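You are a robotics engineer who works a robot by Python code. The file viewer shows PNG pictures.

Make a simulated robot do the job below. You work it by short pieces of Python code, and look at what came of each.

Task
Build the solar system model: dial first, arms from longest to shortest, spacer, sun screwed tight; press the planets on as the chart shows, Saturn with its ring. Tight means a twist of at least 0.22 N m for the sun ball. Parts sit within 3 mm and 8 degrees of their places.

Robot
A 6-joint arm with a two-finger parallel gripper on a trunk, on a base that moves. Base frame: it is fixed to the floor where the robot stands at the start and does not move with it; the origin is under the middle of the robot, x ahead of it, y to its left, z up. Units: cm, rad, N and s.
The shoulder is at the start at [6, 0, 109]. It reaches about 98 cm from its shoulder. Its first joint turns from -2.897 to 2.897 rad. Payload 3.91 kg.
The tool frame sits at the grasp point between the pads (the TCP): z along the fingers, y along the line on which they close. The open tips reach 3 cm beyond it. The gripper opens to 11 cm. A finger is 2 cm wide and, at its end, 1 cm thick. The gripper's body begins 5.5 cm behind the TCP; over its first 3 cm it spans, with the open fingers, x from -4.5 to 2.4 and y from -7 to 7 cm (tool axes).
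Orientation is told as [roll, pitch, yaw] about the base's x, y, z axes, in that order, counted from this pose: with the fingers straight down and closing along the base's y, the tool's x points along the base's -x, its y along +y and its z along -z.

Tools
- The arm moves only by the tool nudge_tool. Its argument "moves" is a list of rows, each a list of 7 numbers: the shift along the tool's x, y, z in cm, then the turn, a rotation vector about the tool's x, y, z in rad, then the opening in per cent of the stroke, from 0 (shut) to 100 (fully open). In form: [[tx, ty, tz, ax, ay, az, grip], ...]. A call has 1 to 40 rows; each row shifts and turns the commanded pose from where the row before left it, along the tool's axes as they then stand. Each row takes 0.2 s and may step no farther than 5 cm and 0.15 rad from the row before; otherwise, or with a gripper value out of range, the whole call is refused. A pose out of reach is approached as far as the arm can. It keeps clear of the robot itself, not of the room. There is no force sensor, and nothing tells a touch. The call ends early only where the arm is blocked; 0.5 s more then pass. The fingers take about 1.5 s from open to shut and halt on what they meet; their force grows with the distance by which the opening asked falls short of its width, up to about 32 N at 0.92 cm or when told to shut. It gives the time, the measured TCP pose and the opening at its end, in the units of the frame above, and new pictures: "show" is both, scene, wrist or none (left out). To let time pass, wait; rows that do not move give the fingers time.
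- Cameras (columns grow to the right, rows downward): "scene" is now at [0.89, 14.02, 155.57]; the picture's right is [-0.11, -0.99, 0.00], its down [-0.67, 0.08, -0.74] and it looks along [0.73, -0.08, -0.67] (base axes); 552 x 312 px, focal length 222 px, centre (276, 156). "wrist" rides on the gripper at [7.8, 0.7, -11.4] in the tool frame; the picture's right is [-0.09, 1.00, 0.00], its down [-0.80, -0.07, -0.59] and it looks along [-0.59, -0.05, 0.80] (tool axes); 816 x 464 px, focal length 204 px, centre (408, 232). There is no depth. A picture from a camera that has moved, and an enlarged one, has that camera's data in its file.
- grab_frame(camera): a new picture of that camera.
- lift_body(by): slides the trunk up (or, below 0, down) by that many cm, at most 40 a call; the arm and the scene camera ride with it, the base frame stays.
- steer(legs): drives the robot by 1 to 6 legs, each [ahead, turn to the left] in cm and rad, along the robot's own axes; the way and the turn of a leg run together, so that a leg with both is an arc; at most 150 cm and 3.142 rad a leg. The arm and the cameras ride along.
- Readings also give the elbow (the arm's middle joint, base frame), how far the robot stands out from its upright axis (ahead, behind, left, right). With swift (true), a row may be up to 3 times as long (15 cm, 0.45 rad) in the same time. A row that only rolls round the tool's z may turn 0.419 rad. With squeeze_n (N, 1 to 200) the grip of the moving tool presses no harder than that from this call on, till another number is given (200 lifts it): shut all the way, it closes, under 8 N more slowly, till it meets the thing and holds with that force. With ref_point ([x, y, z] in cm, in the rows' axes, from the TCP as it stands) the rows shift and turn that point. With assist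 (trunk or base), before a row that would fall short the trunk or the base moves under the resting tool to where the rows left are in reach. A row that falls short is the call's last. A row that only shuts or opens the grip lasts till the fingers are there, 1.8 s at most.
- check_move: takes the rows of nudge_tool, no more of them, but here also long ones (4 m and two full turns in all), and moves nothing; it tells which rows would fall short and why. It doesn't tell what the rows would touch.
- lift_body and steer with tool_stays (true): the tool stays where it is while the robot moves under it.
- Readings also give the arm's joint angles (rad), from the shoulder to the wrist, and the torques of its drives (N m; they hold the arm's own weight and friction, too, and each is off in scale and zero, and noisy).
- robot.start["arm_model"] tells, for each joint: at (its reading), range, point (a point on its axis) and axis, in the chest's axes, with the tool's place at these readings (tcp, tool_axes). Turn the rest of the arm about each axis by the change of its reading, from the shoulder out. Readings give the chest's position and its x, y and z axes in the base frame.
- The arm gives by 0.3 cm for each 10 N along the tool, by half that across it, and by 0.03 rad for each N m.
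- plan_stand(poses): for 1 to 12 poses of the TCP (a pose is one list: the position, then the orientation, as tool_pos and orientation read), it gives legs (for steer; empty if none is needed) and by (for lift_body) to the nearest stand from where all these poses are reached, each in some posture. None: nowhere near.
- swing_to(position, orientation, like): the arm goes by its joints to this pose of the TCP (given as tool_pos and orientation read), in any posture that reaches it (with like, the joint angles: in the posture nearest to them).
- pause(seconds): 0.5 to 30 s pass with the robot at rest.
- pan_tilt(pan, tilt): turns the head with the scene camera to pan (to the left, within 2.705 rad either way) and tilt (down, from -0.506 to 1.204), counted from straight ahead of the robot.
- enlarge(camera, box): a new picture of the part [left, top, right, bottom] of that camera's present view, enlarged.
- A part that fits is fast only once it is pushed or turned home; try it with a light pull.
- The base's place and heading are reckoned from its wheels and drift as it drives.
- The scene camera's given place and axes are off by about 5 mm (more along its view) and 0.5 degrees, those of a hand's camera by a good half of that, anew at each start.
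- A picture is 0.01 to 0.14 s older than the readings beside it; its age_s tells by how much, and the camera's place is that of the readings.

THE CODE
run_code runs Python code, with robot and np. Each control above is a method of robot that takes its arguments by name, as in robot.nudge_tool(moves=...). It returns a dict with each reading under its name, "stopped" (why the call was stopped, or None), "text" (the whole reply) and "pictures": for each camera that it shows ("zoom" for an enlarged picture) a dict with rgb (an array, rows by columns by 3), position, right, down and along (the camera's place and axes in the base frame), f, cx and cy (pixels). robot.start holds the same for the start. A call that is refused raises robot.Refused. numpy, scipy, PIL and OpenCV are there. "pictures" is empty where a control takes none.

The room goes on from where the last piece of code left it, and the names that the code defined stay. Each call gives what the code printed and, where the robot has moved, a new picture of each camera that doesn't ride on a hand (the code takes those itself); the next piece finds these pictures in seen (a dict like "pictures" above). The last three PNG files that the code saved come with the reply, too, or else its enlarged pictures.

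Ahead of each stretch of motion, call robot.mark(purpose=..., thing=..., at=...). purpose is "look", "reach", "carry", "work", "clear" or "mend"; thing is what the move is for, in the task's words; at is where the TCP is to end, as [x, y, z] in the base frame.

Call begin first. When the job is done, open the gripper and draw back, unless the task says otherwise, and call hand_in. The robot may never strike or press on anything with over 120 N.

Request:
begin()

```text
The code runs in /workdir/runs/start0.
clock: 0.0
tool_pos: [39.48, -28.52, 118.36]
orientation: [-0.001, -0.001, 0.0]
width: 11.01
joint angles: [0.705, 0.105, 0.0, 1.827, 0.0, 1.21, -0.705]
joint torques: [0.36, -12.71, -0.37, -8.62, 0.02, 0.06, -0.03]
elbow: [11.99, -5.36, 148.23]
trunk travel left (down, up): [-51.5, 9.5]
robot x, y, heading: [0.16, -0.27, -0.002]
stands out: [44.9, 26.0, 26.3, 35.5]
chest position: [-0.06, 0.08, 109.07]
chest axes: [[1.0, 0.0, -0.0001], [0.0, 1.0, 0.0], [0.0001, 0.0, 1.0]]
head pan, tilt: [-0.113, 0.74]
at 0 s; pictures: scene
```

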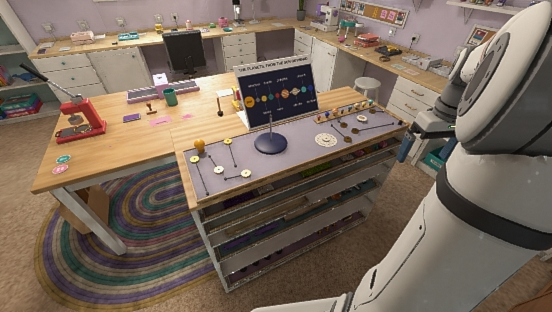

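```python
print(robot.start.keys())
print(robot.start['text'] if 'text' in robot.start else '')
print(robot.start['arm_model'])
from PIL import Image
def save(p,name,s=1):
    im=Image.fromarray(np.asarray(p['rgb']).astype(np.uint8))
    if s!=1: im=im.resize((int(im.width*s),int(im.height*s)),Image.LANCZOS)
    im.save(name)
for n,b in [('a',[175,120,275,205]),('b',[228,52,328,162]),('c',[305,85,410,160])]:
    r=robot.enlarge(camera='scene',box=b)
    p=r['pictures']['zoom']
    print({k:v for k,v in p.items() if k!='rgb'},p['rgb'].shape)
    save(p,n+'.png')
```

```text
dict_keys(['stopped', 'text', 'clock', 'tool_pos', 'orientation', 'width', 'joint angles', 'joint torques', 'elbow', 'trunk travel left (down, up)', 'robot x, y, heading', 'stands out', 'chest position', 'chest axes', 'head pan, tilt', 'pictures', 'arm_model'])
clock: 0.0
tool_pos: [39.48, -28.52, 118.36]
orientation: [-0.001, -0.001, 0.0]
width: 11.01
joint angles: [0.705, 0.105, 0.0, 1.827, 0.0, 1.21, -0.705]
joint torques: [0.36, -12.71, -0.37, -8.62, 0.02, 0.06, -0.03]
elbow: [11.99, -5.36, 148.23]
trunk travel left (down, up): [-51.5, 9.5]
robot x, y, heading: [0.16, -0.27, -0.002]
stands out: [44.9, 26.0, 26.3, 35.5]
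chest position: [-0.06, 0.08, 109.07]
chest axes: [[1.0, 0.0, -0.0001], [0.0, 1.0, 0.0], [0.0001, 0.0, 1.0]]
head pan, tilt: [-0.113, 0.74]
{'at': [0.70529, 0.10524, 0.0, 1.82701, 0.0, 1.20916, -0.70546], 'range': [[-2.86234, 2.86234], [-1.46608, 2.05949], [0.0, 0.0], [0.03491, 2.56563], [-2.86234, 2.86234], [-2.00713, 2.00713], [-3.00197, 3.00197]], 'point': [[5.99, 0.0, -15.98], [5.99, 0.0, 0.02], [6.95, -0.82, 11.95], [12.05, -5.16, 39.4], [21.5, -13.21, 38.74], [39.42, -28.47, 29.85], [39.42, -28.47, 22.85]], 'axis': [[0.0001, 0.0, -1.0], [0.6483, 0.7614, 0.0], [0.0, 0.0, 0.0], [0.6483, 0.7614, 0.0], [0.7122, -0.6064, -0.3537], [0.6483, 0.7614, 0.0], [0.0001, -0.0001, -1.0]], 'slides': [False, False, False, False, False, False, False], 'tcp': [39.42, -28.47, 9.35], 'tool_axes': [[-1.0, -0.0001, -0.0001], [-0.0001, 1.0, -0.0001], [0.0001, -0.0001, -1.0]]}
{'position': array([  0.89,  14.02, 155.57]), 'right': array([-0.1139, -0.9935,  0.    ]), 'down': array([-0.67  ,  0.0768, -0.7384]), 'along': array([ 0.7336, -0.0841, -0.6744]), 'f': 816.0, 'cx': 463.2, 'cy': 132.1, 'age_s': 0.021} (312, 552, 3)
{'position': array([  0.89,  14.02, 155.57]), 'right': array([-0.1139, -0.9935,  0.    ]), 'down': array([-0.67  ,  0.0768, -0.7384]), 'along': array([ 0.7336, -0.0841, -0.6744]), 'f': 630.5, 'cx': 270.3, 'cy': 295.0, 'age_s': 0.021} (312, 552, 3)
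{'position': array([  0.89,  14.02, 155.57]), 'right': array([-0.1139, -0.9935,  0.    ]), 'down': array([-0.67  ,  0.0768, -0.7384]), 'along': array([ 0.7336, -0.0841, -0.6744]), 'f': 924.8, 'cx': -63.0, 'cy': 295.4, 'age_s': 0.021} (312, 552, 3)
at 0 s; pictures: a.png, b.png, c.png
```

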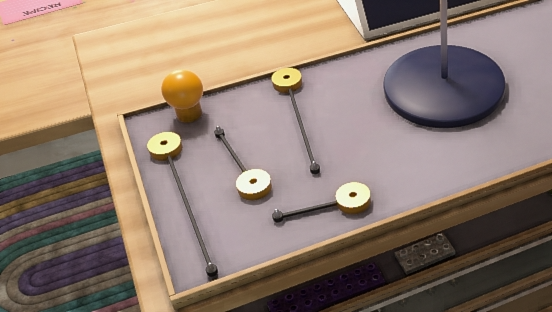

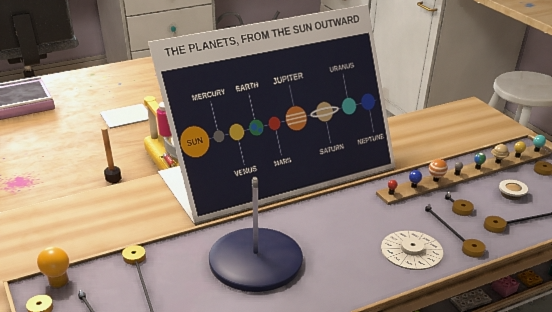

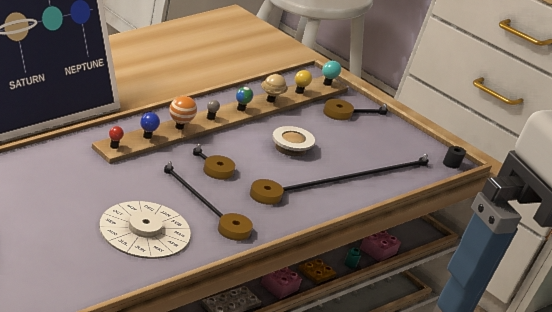

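```python
r=robot.grab_frame(camera='wrist')
pw0=r['pictures']['wrist']
print({k:v for k,v in pw0.items() if k!='rgb'})
save(pw0,'w.png')
Z={}
for n,b in [('a',[184,130,276,200]),('c',[315,92,407,144]),('d',[230,105,322,157])]:
    r=robot.enlarge(camera='scene',box=b)
    Z[n]=r['pictures']['zoom']
    if n!='a': save(Z[n],n+'.png',2)
```

```text
{'position': array([ 31.75, -27.7 , 129.77]), 'right': array([8.86e-02, 9.96e-01, 5.00e-04]), 'down': array([ 0.8005, -0.0716,  0.595 ]), 'along': array([ 0.5927, -0.0523, -0.8037]), 'f': 203.7, 'cx': 408.0, 'cy': 232.0, 'age_s': 0.048}
at 0 s; pictures: w.png, c.png, d.png
```

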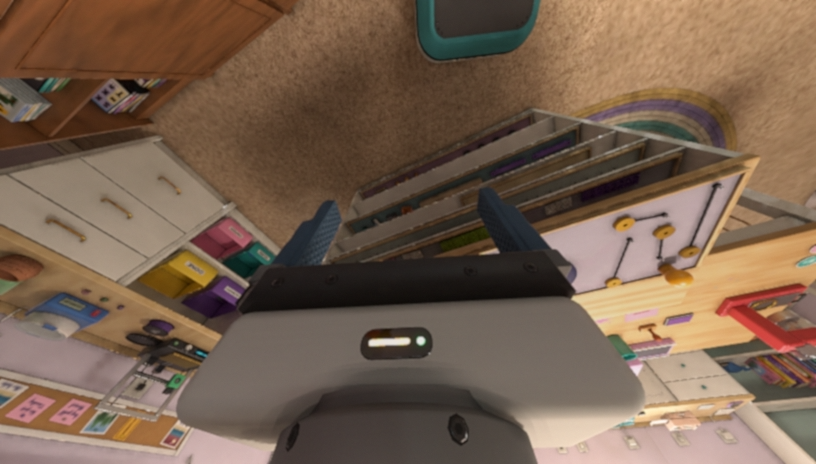

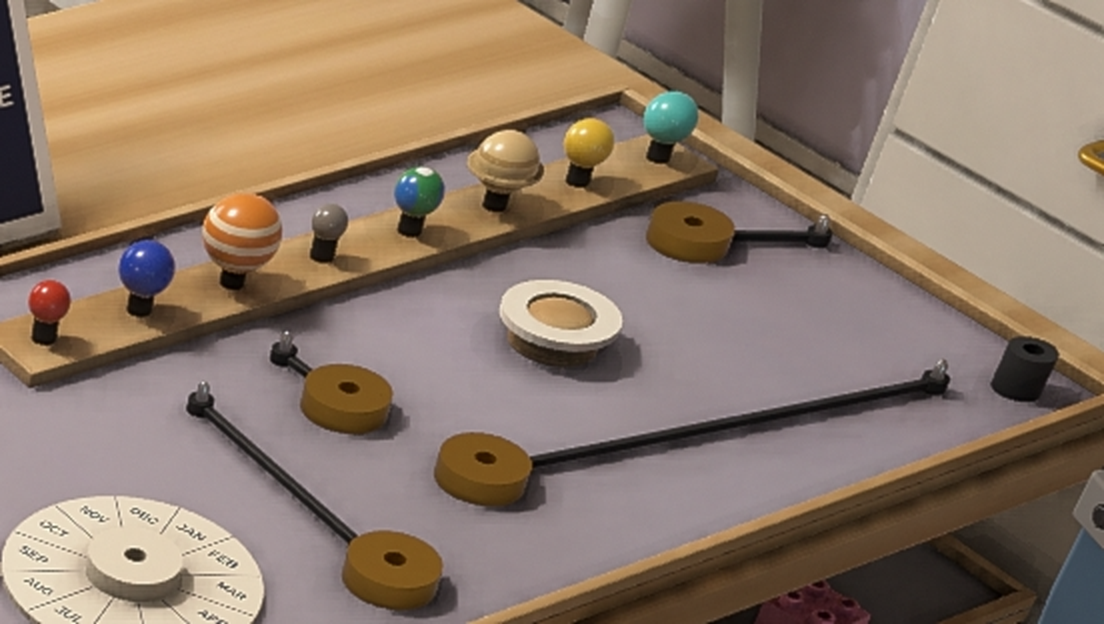

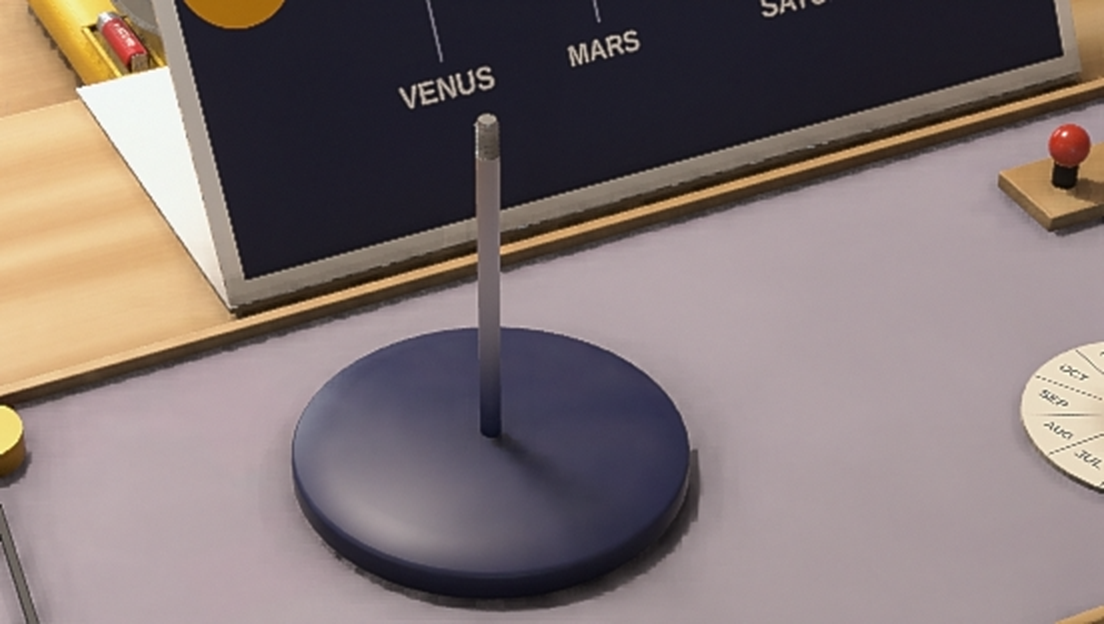

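```python
r=robot.enlarge(camera='wrist',box=[560,150,780,300])
Z['w']=r['pictures']['zoom']
print({k:v for k,v in Z['w'].items() if k!='rgb'},Z['w']['rgb'].shape)
save(Z['w'],'w.png',1)
save(Z['a'],'a.png',2)
def ray(p,u,v):
    d=np.array(p['along'])+np.array(p['right'])*(u-p['cx'])/p['f']+np.array(p['down'])*(v-p['cy'])/p['f']
    return np.array(p['position'],float),d/np.linalg.norm(d)
def onz(p,u,v,z):
    o,d=ray(p,u,v); return o+d*(z-o[2])/d[2]
def proj(p,X):
    d=np.array(X,float)-p['position']
    z=d@p['along']; return np.array([p['cx']+p['f']*(d@p['right'])/z,p['cy']+p['f']*(d@p['down'])/z])
def tri(rays):
    A=np.zeros((3,3));b=np.zeros(3)
    for o,d in rays:
        M=np.eye(3)-np.outer(d,d);A+=M;b+=M@o
    X=np.linalg.solve(A,b)
    return X,[float(np.linalg.norm(np.cross(X-o,d))) for o,d in rays]
```

```text
{'position': array([ 31.75, -27.7 , 129.77]), 'right': array([8.86e-02, 9.96e-01, 5.00e-04]), 'down': array([ 0.8005, -0.0716,  0.595 ]), 'along': array([ 0.5927, -0.0523, -0.8037]), 'f': 630.1, 'cx': -402.5, 'cy': 253.7, 'age_s': 0.048} (464, 816, 3)
at 0 s; pictures: w.png, a.png
```

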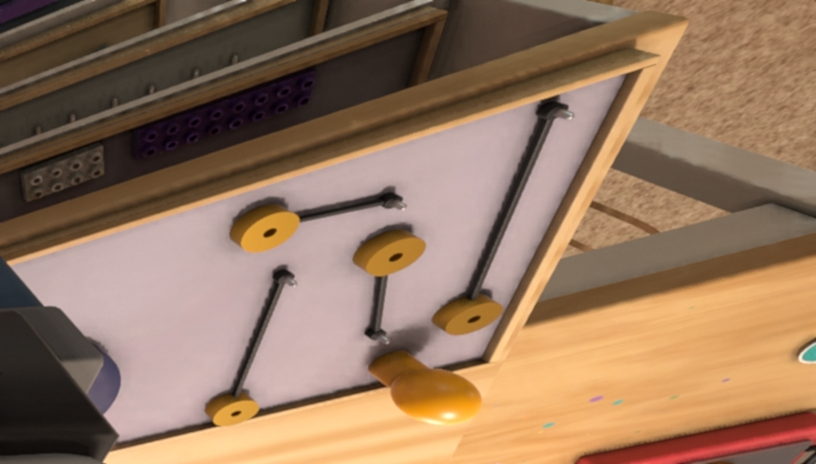

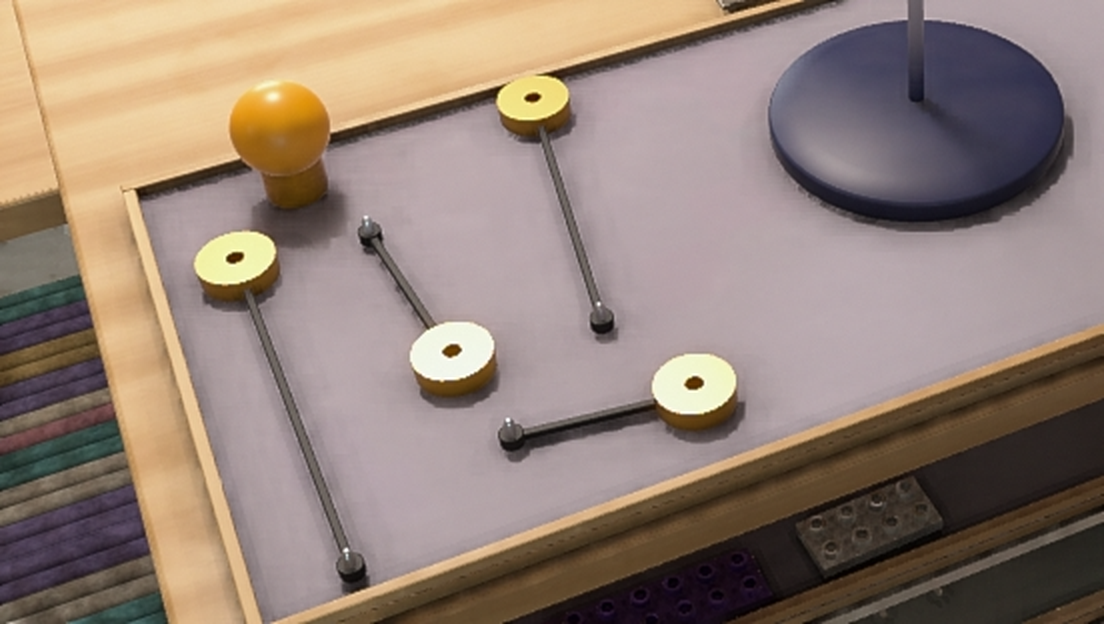

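```python
pairs={'L1':((235,257),(474,319)),'L2':((452,350),(395,257)),'L3':((694,383),(269,232)),'L4':((532,97),(236,413))}
for k,(a,w) in pairs.items():
    print(k,tri([ray(Z['a'],a[0]/2,a[1]/2),ray(Z['w'],*w)]))
```

```text
L1 (array([72.70075004, 40.34877517, 91.65326558]), [0.08554654170720771, 0.08554654170722649])
L2 (array([65.37772081, 29.72272309, 91.65156954]), [0.11904299138086287, 0.11904299138087067])
L3 (array([62.0770492 , 18.94580102, 91.69015788]), [0.13056263172318325, 0.1305626317232113])
L4 (array([83.20775085, 26.94103931, 91.73325508]), [0.061270552541681414, 0.06127055254165276])
at 0 s; pictures: none, as the robot has not moved
```

```python
def P(n,u,v,z): return onz(Z[n],u/2,v/2,z).round(2)
zt=90.4
print('left')
for k,h,t in [('L1',(235,257),(350,563)),('L2',(452,350),(370,230)),('L3',(694,383),(511,433)),('L4',(532,97),(601,318))]:
    H=P('a',*h,91.7);T=P('a',*t,91.3);print(k,H,T,np.linalg.norm((T-H)[:2]),np.degrees(np.arctan2(*(T-H)[1::-1])))
for k,h,t in [('R1',(485,458),(936,381)),('R2',(394,558),(201,402)),('R3',(348,387),(284,351)),('R4',(692,221),(819,235))]:
    H=P('c',*h,91.7);T=P('c',*t,91.3);print(k,H,T,np.linalg.norm((T-H)[:2]),np.degrees(np.arctan2(*(T-H)[1::-1])))
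print('dial',P('c',134,554,92),P('c',3,570,90.7),P('c',264,584,90.7))
print('ring',P('c',560,311,92.4),P('c',500,311,92.4),P('c',622,318,92.4))
print('spacer',P('c',1032,349,92.6))
print('sun',P('a',296,190,90.4))
print('post base',P('d',491,434,92),'base',P('d',292,450,91.2),P('d',690,450,91.2))
for u,v in [(44,338),(139,308),(232,281),(323,255),(410,229),(496,204),(579,180),(659,155)]: print(P('c',u,v,91.2))
print('tray corners',P('a',124,189,91.3),P('c',627,92,91.3),P('c',1104,395,91.3))
ps=robot.start['pictures']['scene']
for uv in [(190,208),(409,124),(171,124),(350,86)]: print(uv,onz(ps,*uv,90.2))
print('hub dia',np.linalg.norm(P('a',652,384,91.7)-P('a',737,384,91.7)))
print('chart',P('d',235,312,90.2),P('d',1080,76,90.2))
```

```text
left
L1 [72.52 40.3  91.7 ] [53.8 33.  91.3] 20.092993803811314 -158.69634169508402
L2 [65.16 29.68 91.7 ] [74.18 34.3  91.3 ] 10.134337669527307 27.12130340415862
L3 [61.89 18.93 91.7 ] [60.2  26.87 91.3 ] 8.1178630192927 102.0158848501216
L4 [83.15 26.94 91.7 ] [66.86 23.14 91.3 ] 16.727345874346 -166.86931336871228
R1 [ 84.53 -34.59  91.7 ] [ 88.22 -56.01  91.3 ] 21.735512416319974 -80.22565484790779
R2 [ 78.57 -28.59  91.7 ] [ 90.27 -24.54  91.3 ] 12.381134842977847 19.093492000485615
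R3 [ 90.08 -30.77  91.7 ] [ 93.59 -29.23  91.3 ] 3.8329753456029474 23.689292626145196
R4 [101.21 -50.93  91.7 ] [100.01 -56.58  91.3 ] 5.776028047023313 -101.99083497903915
dial [ 79.6  -18.48  92.  ] [ 80.8  -13.75  90.7 ] [ 78.78 -23.65  90.7 ]
ring [ 93.64 -41.33  92.4 ] [ 93.94 -38.76  92.4 ] [ 92.81 -43.77  92.4 ]
spacer [ 88.26 -59.82  92.6 ]
sun [78.64 38.57 90.4 ]
post base [80.3   7.26 92.  ] base [81.19 14.84 91.2 ] [79.46 -0.31 91.2 ]
[ 95.9  -19.26  91.2 ]
[ 97.75 -24.03  91.2 ]
[ 99.43 -28.79  91.2 ]
[101.08 -33.55  91.2 ]
[102.8  -38.27  91.2 ]
[104.48 -43.03  91.2 ]
[106.14 -47.75  91.2 ]
[107.95 -52.49  91.2 ]
tray corners [78.61 46.66 91.3 ] [113.88 -53.43  91.3 ] [ 86.43 -62.53  91.3 ]
(190, 208) [48.80590128 38.57564852 90.2       ]
(409, 124) [ 88.55906929 -65.32472892  90.2       ]
(171, 124) [102.59073089  57.06733256  90.2       ]
(350, 86) [135.01621124 -50.92363913  90.2       ]
hub dia 3.7547037166732613
chart [91.81 16.82 90.2 ] [105.98 -22.79  90.2 ]
at 0 s; pictures: none, as the robot has not moved
```

```python
def zat(p,u,v,xy):
    o,d=ray(p,u,v); t=((np.array(xy)-o[:2])@d[:2])/(d[:2]@d[:2]); return o+t*d
for uv in [(486,120),(487,158),(491,434)]: print(zat(Z['d'],uv[0]/2,uv[1]/2,(80.3,7.26)))
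r=robot.enlarge(camera='scene',box=[385,60,500,170]); save(r['pictures']['zoom'],'g.png',2)
r=robot.enlarge(camera='scene',box=[228,66,320,118]); save(r['pictures']['zoom'],'ch.png',2)
r=robot.enlarge(camera='wrist',box=[260,160,560,300]); save(r['pictures']['zoom'],'f.png',1)
```

```text
[ 80.29626887   7.21645283 105.87467097]
[ 80.29546995   7.20720078 104.33279019]
[80.29975099  7.25707612 92.00153172]
at 0 s; pictures: g.png, ch.png, f.png
```

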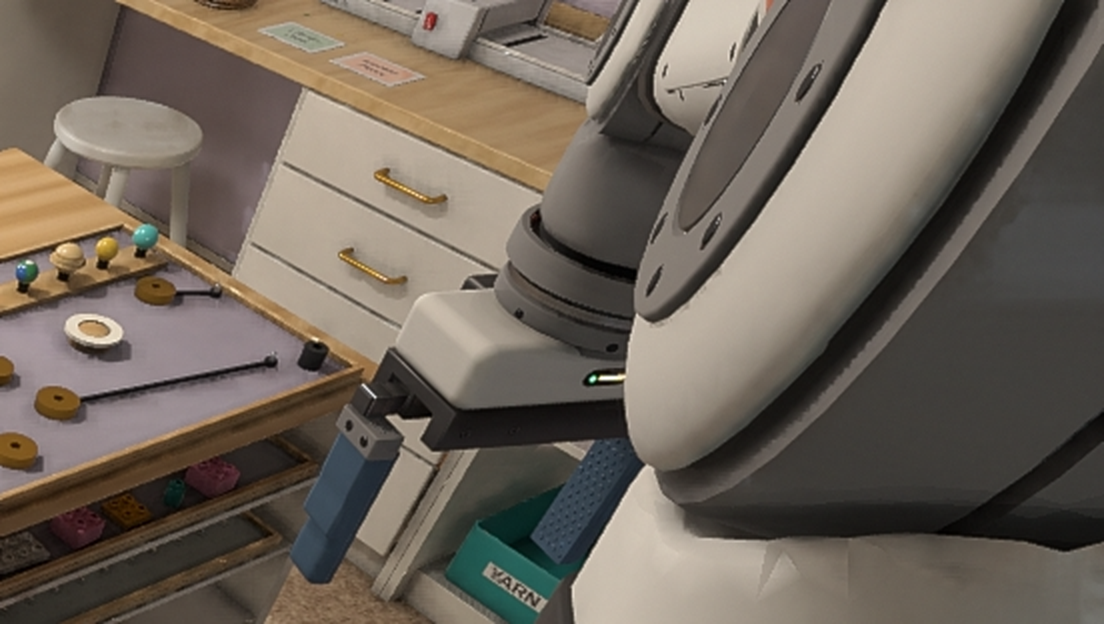

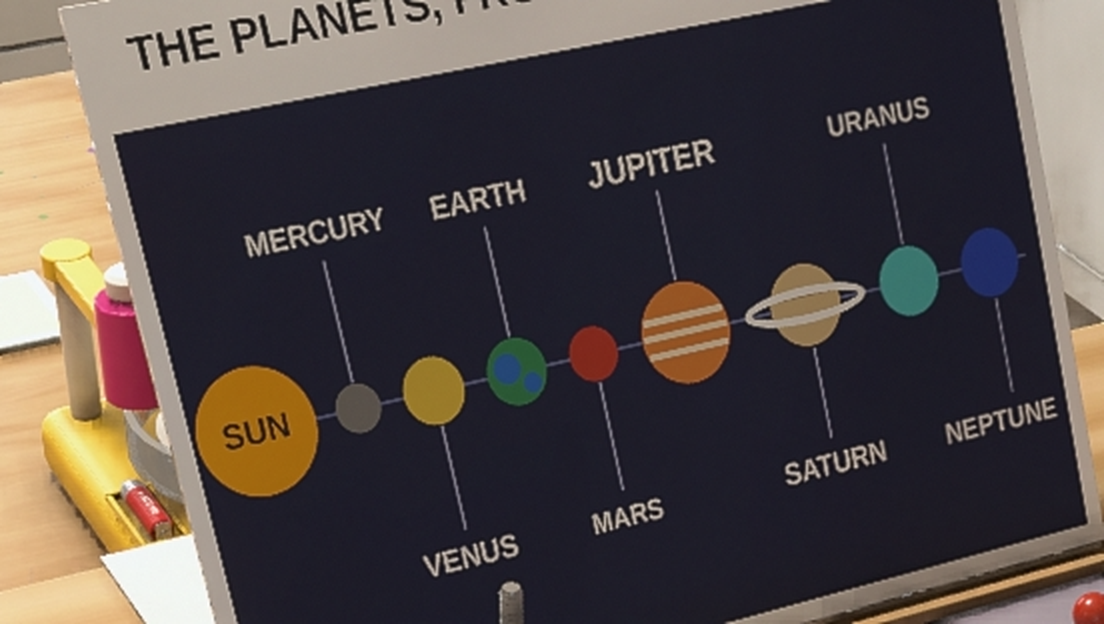

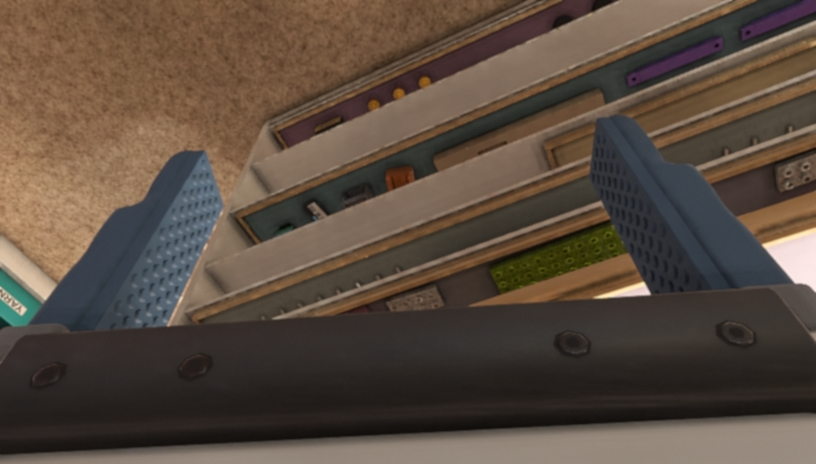

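```python
from scipy.spatial.transform import Rotation as Rot, Slerp
from scipy.optimize import least_squares
import cv2
r=robot.enlarge(camera='wrist',box=[330,0,630,170]); Z['b']=r['pictures']['zoom']; save(Z['b'],'f.png',1)
for z in (15,25,35):
    print(z,[onz(pw0,*uv,z).round(1) for uv in [(417,5),(420,45),(436,60),(480,56),(515,50),(533,30),(540,3)]])
print('cabinet floor corners',onz(pw0,535,110,0),onz(pw0,355,195,0))
print('table edge',onz(Z['w'],686,20,90.2),onz(Z['w'],0,222,90.2),onz(Z['w'],660,14,88))
print('chart',[zat(ps,*uv,xy) for uv,xy in [((233,66),(98,19))]])
for z in (112,115,118): print(z,onz(ps,233,66,z),onz(ps,310,54,z))
print(robot.plan_stand(poses=[[72.5,40.3,94,0,0,0],[108,-52.5,96,0,0,0],[78.6,38.6,97,0,0,0],[88,-60,94,0,0,0]])['text'])
```

```text
15 [array([  8.6, -22.1,  15. ]), array([ 20.1, -21.6,  15. ]), array([ 25.5, -15. ,  15. ]), array([25.9,  3.8, 15. ]), array([25.2, 18.3, 15. ]), array([19.7, 24.2, 15. ]), array([12.3, 24.8, 15. ])]
25 [array([ 10.6, -22.6,  25. ]), array([ 21.1, -22.1,  25. ]), array([ 26.1, -16.1,  25. ]), array([26.4,  1.1, 25. ]), array([25.8, 14.3, 25. ]), array([20.7, 19.7, 25. ]), array([14. , 20.2, 25. ])]
35 [array([ 12.7, -23.1,  35. ]), array([ 22.1, -22.6,  35. ]), array([ 26.6, -17.2,  35. ]), array([26.9, -1.7, 35. ]), array([26.4, 10.3, 35. ]), array([21.8, 15.1, 35. ]), array([15.7, 15.7, 35. ])]
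cabinet floor corners [50.60475175 40.73004889  0.        ] [ 92.12275944 -70.16997389   0.        ]
table edge [49.10314489 37.82420518 90.2       ] [60.66953302  0.19911068 90.2       ] [49.50899576 39.44475559 88.        ]
chart [array([ 97.82854322,  21.28711943, 120.1271215 ])]
112 [120.05674117  22.95348415 112.        ] [133.78410903 -21.20170446 112.        ]
115 [111.85154899  22.33837163 115.        ] [124.63372282 -18.77652398 115.        ]
118 [103.6463568   21.72325911 118.        ] [115.48333661 -16.35134351 118.        ]
legs: [[0.0, -0.541], [43.73, 0.0], [0.0, 0.803]]
by: 0.0
at 0 s; pictures: scene, f.png
```

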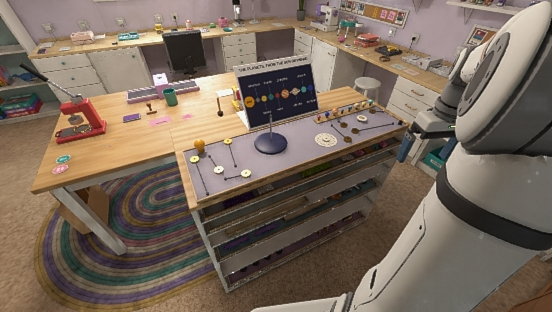

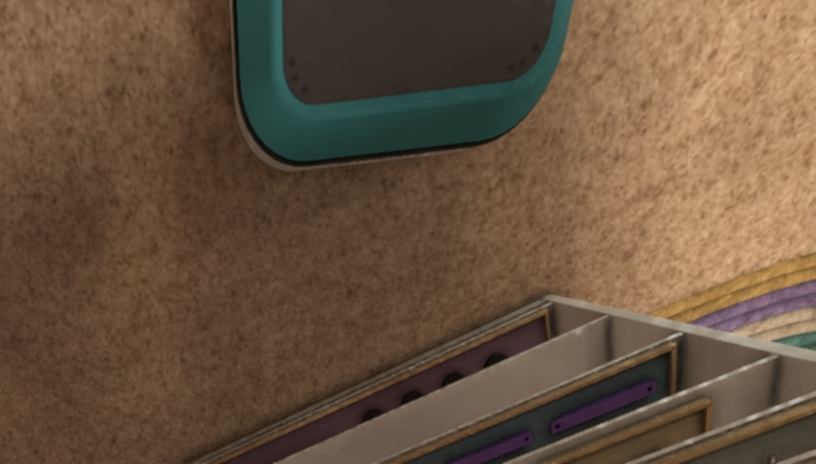

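```python
AM=robot.start['arm_model']
J_at=np.array(AM['at']);J_pt=np.array(AM['point']);J_ax=np.array(AM['axis']);J_rg=np.array(AM['range'])
T_p=np.array(AM['tcp']);T_R=np.array(AM['tool_axes']).T
ACT=[0,1,3,4,5,6]
def fk(q,full=False):
    R=np.eye(3);t=np.zeros(3);pts=[];axs=[]
    for i in ACT:
        a=J_ax[i]/np.linalg.norm(J_ax[i])
        pts.append(R@J_pt[i]+t);axs.append(R@a)
        Ri=Rot.from_rotvec(a*(q[i]-J_at[i])).as_matrix()
        t=t+R@(J_pt[i]-Ri@J_pt[i]);R=R@Ri
    if full: return R@T_p+t,R@T_R,np.array(pts),np.array(axs)
    return R@T_p+t,R@T_R
R0=np.diag([-1.,1,-1])
def rpy2R(o): return Rot.from_euler('xyz',o).as_matrix()@R0
def R2rpy(R): return Rot.from_matrix(R@R0).as_euler('xyz')
def ik(p,R,q0,chest):
    cp,cR=chest
    pl=cR.T@(p-cp);Rl=cR.T@R
    q=np.array(q0,float)
    for it in range(100):
        a,B,pts,axs=fk(q,True)
        e=np.r_[pl-a,30*Rot.from_matrix(Rl@B.T).as_rotvec()]
        if np.linalg.norm(e)<1e-3: break
        J=np.array([np.r_[np.cross(axs[k],a-pts[k]),30*axs[k]] for k in range(6)]).T
        dq=np.linalg.solve(J.T@J+0.5*np.eye(6),J.T@e)
        dq*=min(1,0.3/np.abs(dq).max())
        q[ACT]+=dq
    return q,float(np.linalg.norm(e))
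TH=np.radians(19.45)
U=np.array([np.cos(TH),np.sin(TH),0]);V=np.array([-np.sin(TH),np.cos(TH),0])
POST0=np.array([80.3,7.26,0])
def W(u,v,z): return POST0+U*u+V*v+np.array([0,0,z])
ch=(W(-51,-16,109.07),Rot.from_euler('z',TH).as_matrix())
def test(name,u,v,z,yaw,tilt):
    R=rpy2R([0,np.radians(tilt),TH+np.radians(yaw)])
    p=W(u,v,z)-R@np.array([0,0,2.3])
    b=np.arctan2(v+16,u+45)
    q,e=ik(p,R,[-b,0.6,0,1.4,0,1.0,b-np.radians(yaw)],ch)
    print(name,yaw,tilt,q.round(2),round(e,2))
test('dial',-9.2,-24,91,0,30);test('dial',-9.2,-24,91,60,30)
for y in (-90,-45,0,45,90): test('post',0,0,92.6,y,30);test('post',0,0,108,y,30)
test('R1',-10,-40.9,91,80,30);test('R1',-10,-40.9,91,-100,30)
test('L1',3.65,33.7,91,-30,30);test('L1',3.65,33.7,91,0,30);test('L1',3.65,33.7,91,180,30)
test('L4',9.2,17.6,91,-6,30);test('L4',9.2,17.6,91,-30,30)
test('R2',-13.6,-33.2,91,0,30);test('L2',-6.8,26.2,91,8,30);test('L3',-13.5,17.1,91,82,30)
test('R4',0.3,-61.8,91,59,30);test('R3',-3.4,-39.1,91,4,30);test('spacer',-14.8,-65.9,91.5,20,30)
test('sun',8.8,30.1,94.5,0,0);test('ura',5.9,-65.6,93.5,90,0);test('ura',5.9,-65.6,93.5,0,0)
```

```text
dial 0 30 [ 0.17  0.59  0.    2.   -0.1   1.07 -0.1 ] 0.0
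dial 60 30 [-0.05  0.49  0.    2.2  -0.6   0.84 -0.51] 0.0
post -90 30 [-0.1   0.51  0.    2.09  0.89  0.7   0.93] 0.0
post -90 30 [-0.1   0.25  0.    1.97  0.64  0.97  1.29] 0.0
post -45 30 [-0.15  0.65  0.    1.8   0.48  1.07  0.62] 0.0
post -45 30 [-0.15  0.43  0.    1.69  0.42  1.37  0.77] 0.0
post 0 30 [-0.28  0.74  0.    1.62  0.14  1.29  0.2 ] 0.0
post 0 30 [-0.28  0.55  0.    1.5   0.14  1.6   0.25] 0.0
post 45 30 [-0.43  0.74  0.    1.63 -0.18  1.27 -0.26] 0.0
post 45 30 [-0.43  0.54  0.    1.51 -0.18  1.58 -0.32] 0.0
post 90 30 [-0.55  0.64  0.    1.84 -0.52  1.03 -0.67] 0.0
post 90 30 [-0.55  0.41  0.    1.72 -0.46  1.33 -0.84] 0.0
R1 80 30 [ 0.35  0.46  0.    2.27 -1.08  0.59 -0.78] 0.0
R1 -100 30 [0.83 0.6  0.   1.97 0.5  0.97 0.54] 0.0
L1 -30 30 [-0.64  1.14  0.    0.85  0.49  1.39  1.02] 0.0
L1 0 30 [-0.69  1.34  0.    0.43  0.33  1.78  0.69] 0.65
L1 180 30 [-0.93  0.84  0.    1.47 -0.74  0.63 -1.65] 0.0
L4 -6 30 [-0.46  1.13  0.    0.86  0.27  1.6   0.51] 0.0
L4 -30 30 [-0.41  1.03  0.    1.08  0.42  1.38  0.78] 0.0
R2 0 30 [ 0.38  0.56  0.    2.06 -0.22  1.02 -0.22] 0.0
L2 8 30 [-0.72  0.93  0.    1.29  0.29  1.38  0.46] 0.0
L3 82 30 [-0.93  0.71  0.    1.74 -0.26  1.17 -0.34] 0.0
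R4 59 30 [ 0.61  0.85  0.    1.45 -0.68  0.92 -1.2 ] 0.0
R3 4 30 [ 0.4   0.75  0.    1.66 -0.24  1.22 -0.33] 0.0
spacer 20 30 [ 0.84  0.82  0.    1.5  -0.55  1.1  -0.87] 0.0
sun 0 0 [-0.71  0.98  0.    0.99  0.    1.17  0.71] 0.0
ura 90 0 [ 0.77  1.    0.    0.98  0.    1.16 -2.34] 0.0
ura 0 0 [ 0.77  1.    0.    0.98  0.    1.16 -0.77] 0.0
at 0 s; pictures: none, as the robot has not moved
```

```python
tgt=W(-51,-16,0)[:2]
def arc(x,s,a):
    h=x[2]; c=s*np.sinc(a/2/np.pi)
    return np.array([x[0]+c*np.cos(h+a/2),x[1]+c*np.sin(h+a/2),h+a])
x0=np.array([0.16,-0.27,-0.002])
def f(v):
    x=arc(arc(x0,v[0],v[1]),v[2],v[3]); return [x[0]-tgt[0],x[1]-tgt[1],10*(x[2]-TH),v[0]-16]
v=least_squares(f,[20,-1,30,1.4]).x;print(v,tgt)
# clearance of the base's rounded corners and of the hand to the table edge along the way
xs=[arc(x0,v[0]*t,v[1]*t) for t in np.linspace(0,1,8)];x1=xs[-1]
xs+=[arc(x1,v[2]*t,v[3]*t) for t in np.linspace(0,1,12)]
for x in xs:
    Rm=Rot.from_euler('z',x[2]).as_matrix()
    cs=[np.r_[x[:2],0]+Rm@np.array(c) for c in [(27,17,0),(23,23,0),(17,26,0),(-26,26,0),(27,-17,0)]]
    print(x.round(2),round(max((c-POST0)@U for c in cs),1))
robot.mark(purpose='reach',thing='dial',at=[70,-20,118])
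r=robot.steer(legs=[[float(v[0]),float(v[1])],[float(v[2]),float(v[3])]])
print(r['text'])
```

```text
[16.         -1.38720441 34.21376178  1.72867095] [ 37.53819185 -24.80910918]
[ 0.16 -0.27 -0.  ] -46.9
[ 2.43 -0.5  -0.2 ] -44.1
[ 4.61 -1.17 -0.4 ] -41.7
[ 6.62 -2.26 -0.6 ] -40.5
[ 8.37 -3.72 -0.79] -40.7
[ 9.8  -5.5  -0.99] -41.4
[10.85 -7.53 -1.19] -43.7
[11.48 -9.72 -1.39] -40.8
[11.48 -9.72 -1.39] -40.8
[ 12.28 -12.72  -1.23] -44.8
[ 13.54 -15.56  -1.07] -42.2
[ 15.23 -18.17  -0.92] -39.9
[ 17.3  -20.48  -0.76] -37.7
[ 19.72 -22.44  -0.6 ] -34.9
[ 22.41 -24.    -0.45] -32.5
[ 25.3  -25.12  -0.29] -30.5
[ 28.34 -25.77  -0.13] -28.2
[ 3.145e+01 -2.593e+01  3.000e-02] -26.2
[ 34.54 -25.61   0.18] -24.8
[ 37.54 -24.81   0.34] -24.0
clock: 8.4
tool_pos: [86.22, -38.51, 118.31]
orientation: [0.002, -0.002, 0.37]
width: 11.01
joint angles: [0.703, 0.103, 0.0, 1.829, 0.002, 1.208, -0.705]
joint torques: [0.48, -12.81, -0.37, -8.51, -0.04, 0.02, 0.01]
elbow: [52.44, -26.83, 148.58]
trunk travel left (down, up): [-51.5, 9.5]
robot x, y, heading: [38.79, -26.25, 0.364]
stands out: [44.9, 26.0, 26.3, 35.4]
chest position: [39.31, -26.23, 108.96]
chest axes: [[0.9329, 0.3603, -0.0004], [-0.3603, 0.9329, 0.0001], [0.0004, 0.0001, 1.0]]
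head pan, tilt: [-0.113, 0.74]
cut short: leg 2
at 8 s; pictures: scene
```

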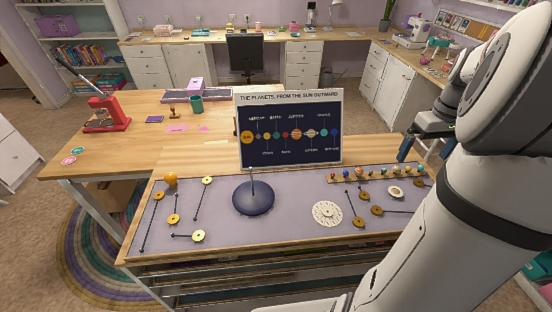

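```python
print(r['stopped'])
st=r
ps1=seen['scene'];print({k:v for k,v in ps1.items() if k!='rgb'})
def zoom(cam,box):
    return robot.enlarge(camera=cam,box=[float(b) for b in box])['pictures']['zoom']
Z['a1']=zoom('scene',[115,160,285,260]);save(Z['a1'],'a.png',2)
Z['c1']=zoom('scene',[305,155,435,232]);save(Z['c1'],'c.png',2)
pw1=robot.grab_frame(camera='wrist')['pictures']['wrist'];save(pw1,'w.png')
print({k:v for k,v in pw1.items() if k!='rgb'})
```

```text
None
{'position': array([ 35.04, -12.87, 155.57]), 'right': array([ 0.2516, -0.9678,  0.    ]), 'down': array([-0.6529, -0.1697, -0.7382]), 'along': array([ 0.7144,  0.1858, -0.6746]), 'f': 222.3, 'cx': 276.0, 'cy': 156.0, 'age_s': 0.029}
{'position': array([ 78.75, -40.65, 129.67]), 'right': array([-0.2765,  0.961 ,  0.0018]), 'down': array([0.7727, 0.2212, 0.595 ]), 'along': array([ 0.5714,  0.166 , -0.8037]), 'f': 203.7, 'cx': 408.0, 'cy': 232.0, 'age_s': 0.022}
at 8 s; pictures: a.png, c.png, w.png
```

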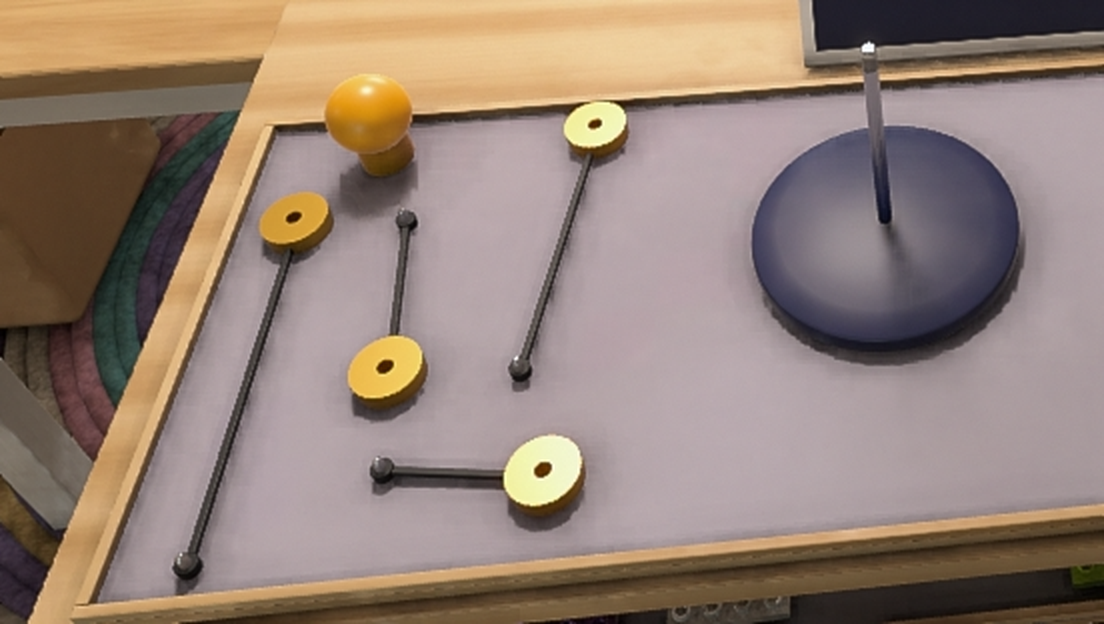

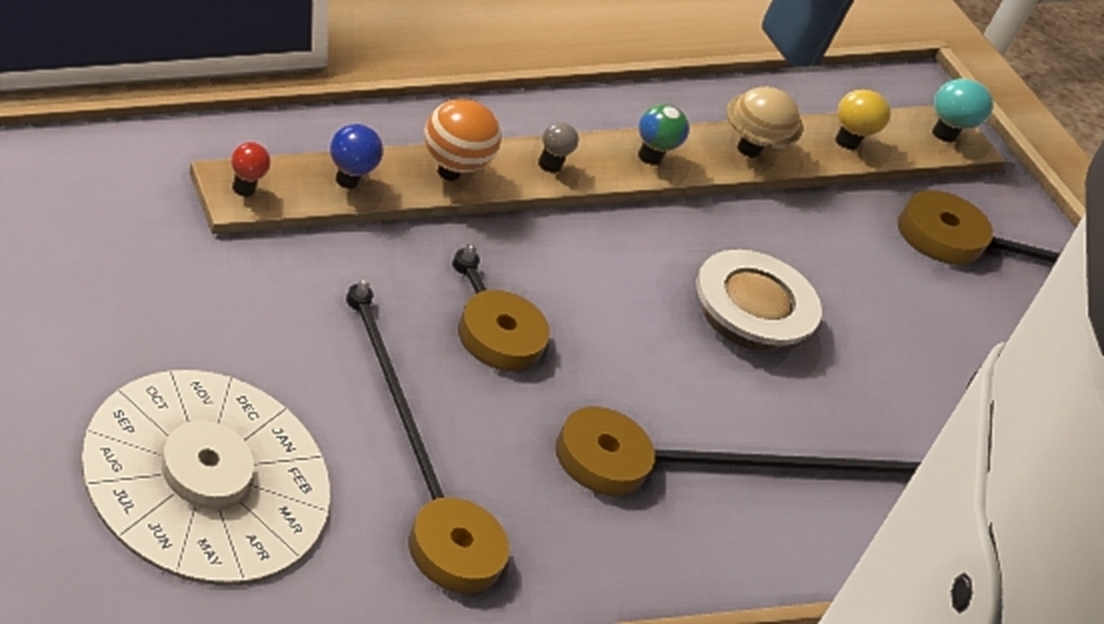

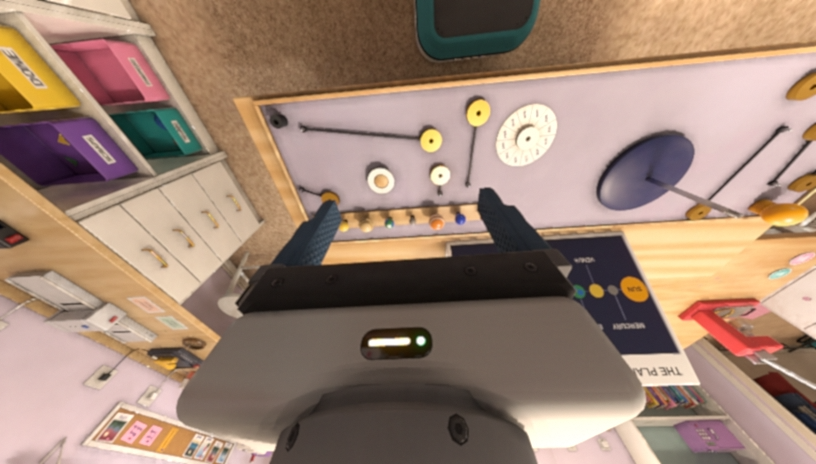

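```python
def zat3(cam,X,half=None,k=6):
    base=robot.grab_frame(camera=cam)['pictures'][cam]
    return zuv(cam,proj(base,X),k)
def zuv(cam,uv,k=6):
    w,h=(816,464) if cam=='wrist' else (552,312)
    hw,hh=w/k/2,h/k/2
    u=min(max(uv[0],hw),w-hw);v=min(max(uv[1],hh),h-hh)
    return zoom(cam,[round(u-hw),round(v-hh),round(u-hw)+round(2*hw),round(v-hh)+round(2*hh)])
Z['w1a']=zuv('wrist',(490,140),4);save(Z['w1a'],'a.png',1.5)
Z['w1b']=zuv('wrist',(365,165),3.4);save(Z['w1b'],'b.png',1.5)
Z['w1c']=zuv('wrist',(705,175),3.6);save(Z['w1c'],'c.png',1.5)
for k in ('w1a','w1b','w1c'): print(Z[k]['f'],Z[k]['cx'],Z[k]['cy'])
```

```text
814.8 80.0 600.0
692.6 554.2 459.8
732.3 -650.6 435.1
at 8 s; pictures: a.png, b.png, c.png
```

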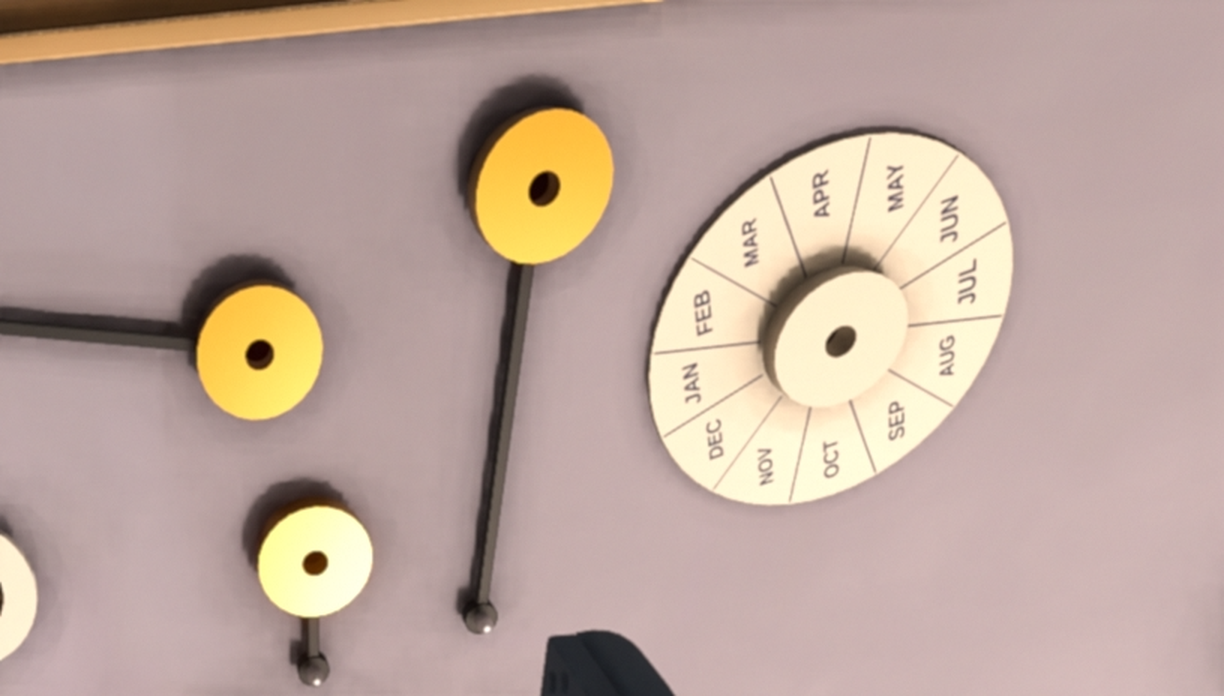

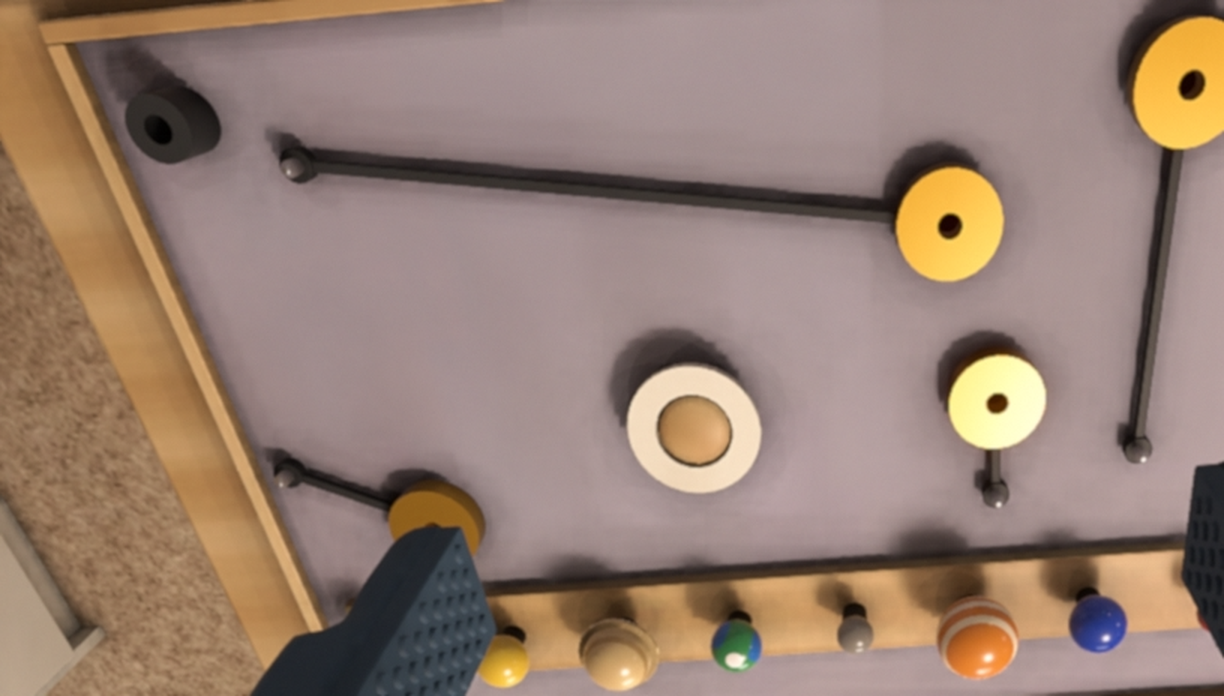

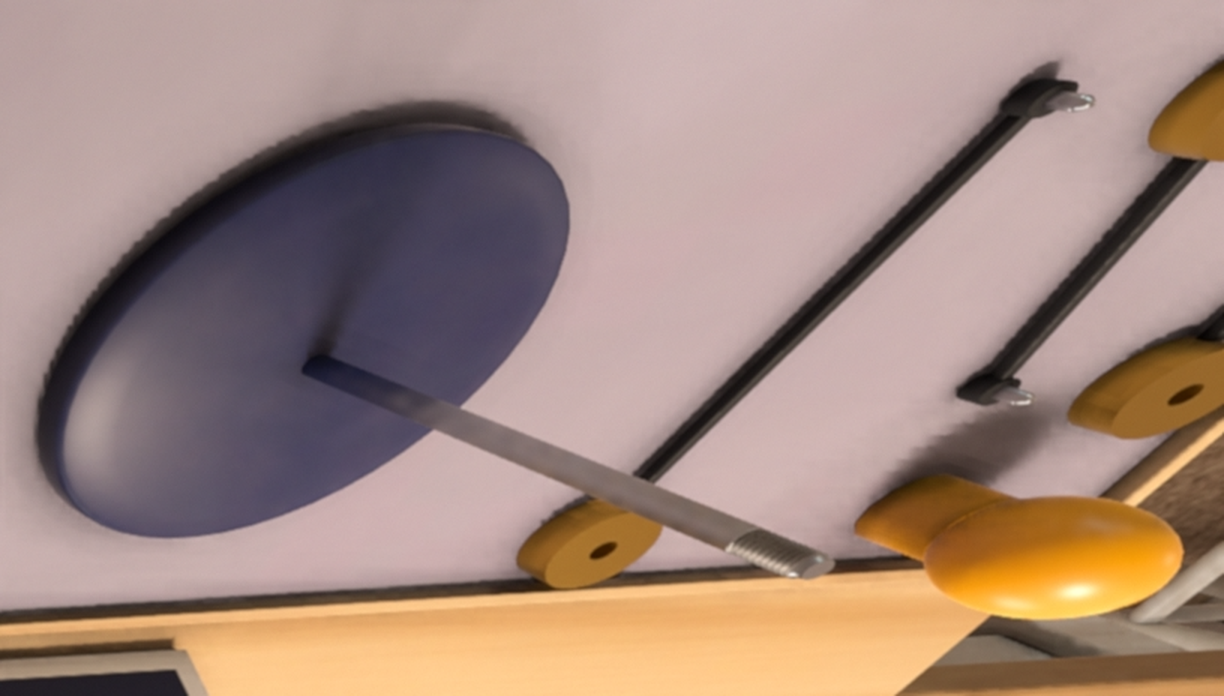

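```python
def rr(n,u,v,s): return ray(Z[n],u/s,v/s)
T={}
def t2(name,a,b):
    X,e=tri([rr(*a),rr(*b)]);T[name]=X;print(name,X.round(2),round(e[0],2))
t2('dial',('c1',208,457,2),('w1a',841,341,1.5))
t2('R1',('c1',608,442,2),('w1a',260,354,1.5))
t2('R2',('c1',462,537,2),('w1a',544,188,1.5))
t2('R3',('c1',507,321,2),('w1a',315,563,1.5))
t2('ring',('c1',759,294,2),('w1b',694,430,1.5))
t2('L4',('a1',595,124,2),('w1c',603,550,1.5))
t2('L1',('a1',293,217,2),('w1c',1186,395,1.5))
t2('postbase',('a1',885,219,2),('w1c',320,367,1.5))
t2('posttop',('a1',868,47,2),('w1c',817,567,1.5))
t2('sun',('a1',368,114,2),('w1c',1050,557,1.5))
t2('nep',('c1',356,150,2),('w1b',1098,623,1.5))
t2('jup',('c1',463,136,2),('w1b',978,637,1.5))
t2('mer',('c1',560,139,2),('w1b',855,634,1.5))
t2('ear',('c1',664,127,2),('w1b',736,645,1.5))
t2('sat',('c1',765,116,2),('w1b',619,655,1.5))
t2('ven',('c1',863,112,2),('w1b',503,661,1.5))
t2('R2pin',('c1',363,285,2),('w1a',484,626,1.5))
t2('R3pin',('c1',470,248,2),('w1a',316,678,1.5))
```

```text
dial [ 80.5  -18.71  91.95] 0.26
R1 [ 85.41 -34.64  91.95] 0.31
R2 [ 79.38 -28.73  91.86] 0.32
R3 [ 90.75 -30.81  92.09] 0.27
ring [ 94.71 -41.49  92.52] 0.28
L4 [83.18 26.95 91.63] 0.12
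L1 [72.43 40.46 91.55] 0.13
postbase [80.29  7.23 92.56] 0.26
posttop [ 80.38   7.12 106.06] 0.06
sun [78.44 38.54 94.41] 0.11
nep [ 97.72 -23.86  93.92] 0.19
jup [ 99.33 -28.55  94.51] 0.22
mer [101.1  -33.2   93.69] 0.2
ear [102.7  -37.84  94.11] 0.21
sat [104.28 -42.38  94.45] 0.21
ven [106.04 -47.01  94.22] 0.25
R2pin [ 91.23 -24.68  92.07] 0.24
R3pin [ 94.44 -29.32  92.27] 0.21
at 8 s; pictures: none, as the robot has not moved
```

```python
def tool_of(s): return np.array(s['tool_pos'],float),rpy2R(s['orientation'])
tp,tR=tool_of(st)
Rc=np.array([pw1['right'],pw1['down'],pw1['along']]).T
print('cam in tool',tR.T@(pw1['position']-tp),'\n',(tR.T@Rc).T)
tp0,tR0=tool_of(robot.start);Rc0=np.array([pw0['right'],pw0['down'],pw0['along']]).T
print('cam in tool',tR0.T@(pw0['position']-tp0),'\n',(tR0.T@Rc0).T)
from PIL import ImageDraw
def draw(p,pts,name,s=1.5,col=(255,0,0),r=2):
    im=Image.fromarray(np.asarray(p['rgb']).astype(np.uint8));im=im.resize((int(im.width*s),int(im.height*s)),Image.LANCZOS)
    d=ImageDraw.Draw(im)
    for X in pts:
        u,v=(proj(p,X) if len(X)==3 else np.array(X))*s; d.ellipse([u-r,v-r,u+r,v+r],fill=col)
    im.save(name)
Z['fl']=zuv('wrist',(320,232));Z['fr']=zuv('wrist',(505,220))
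for n,sg in (('fl',-1),('fr',1)):
    draw(Z[n],[tp+tR@np.array([x,sg*y,z]) for x in (-1,1) for z in (3,2,1,0) for y in (5.5,)]+[tp+tR@np.array([1,sg*6.5,3])],n+'.png')
```

```text
cam in tool [  7.71560683   0.72883624 -11.37401903] 
 [[-8.97273396e-02  9.95954495e-01  3.71359724e-04]
 [-8.01587072e-01 -7.20024938e-02 -5.93543206e-01]
 [-5.91151423e-01 -5.34703815e-02  8.04778581e-01]]
cam in tool [  7.71858614   0.80858187 -11.41853858] 
 [[-0.08860046  0.99599909 -0.0014074 ]
 [-0.8010946  -0.07219416 -0.59412731]
 [-0.591896   -0.05149568  0.8043442 ]]
at 8 s; pictures: fl.png, fr.png
```

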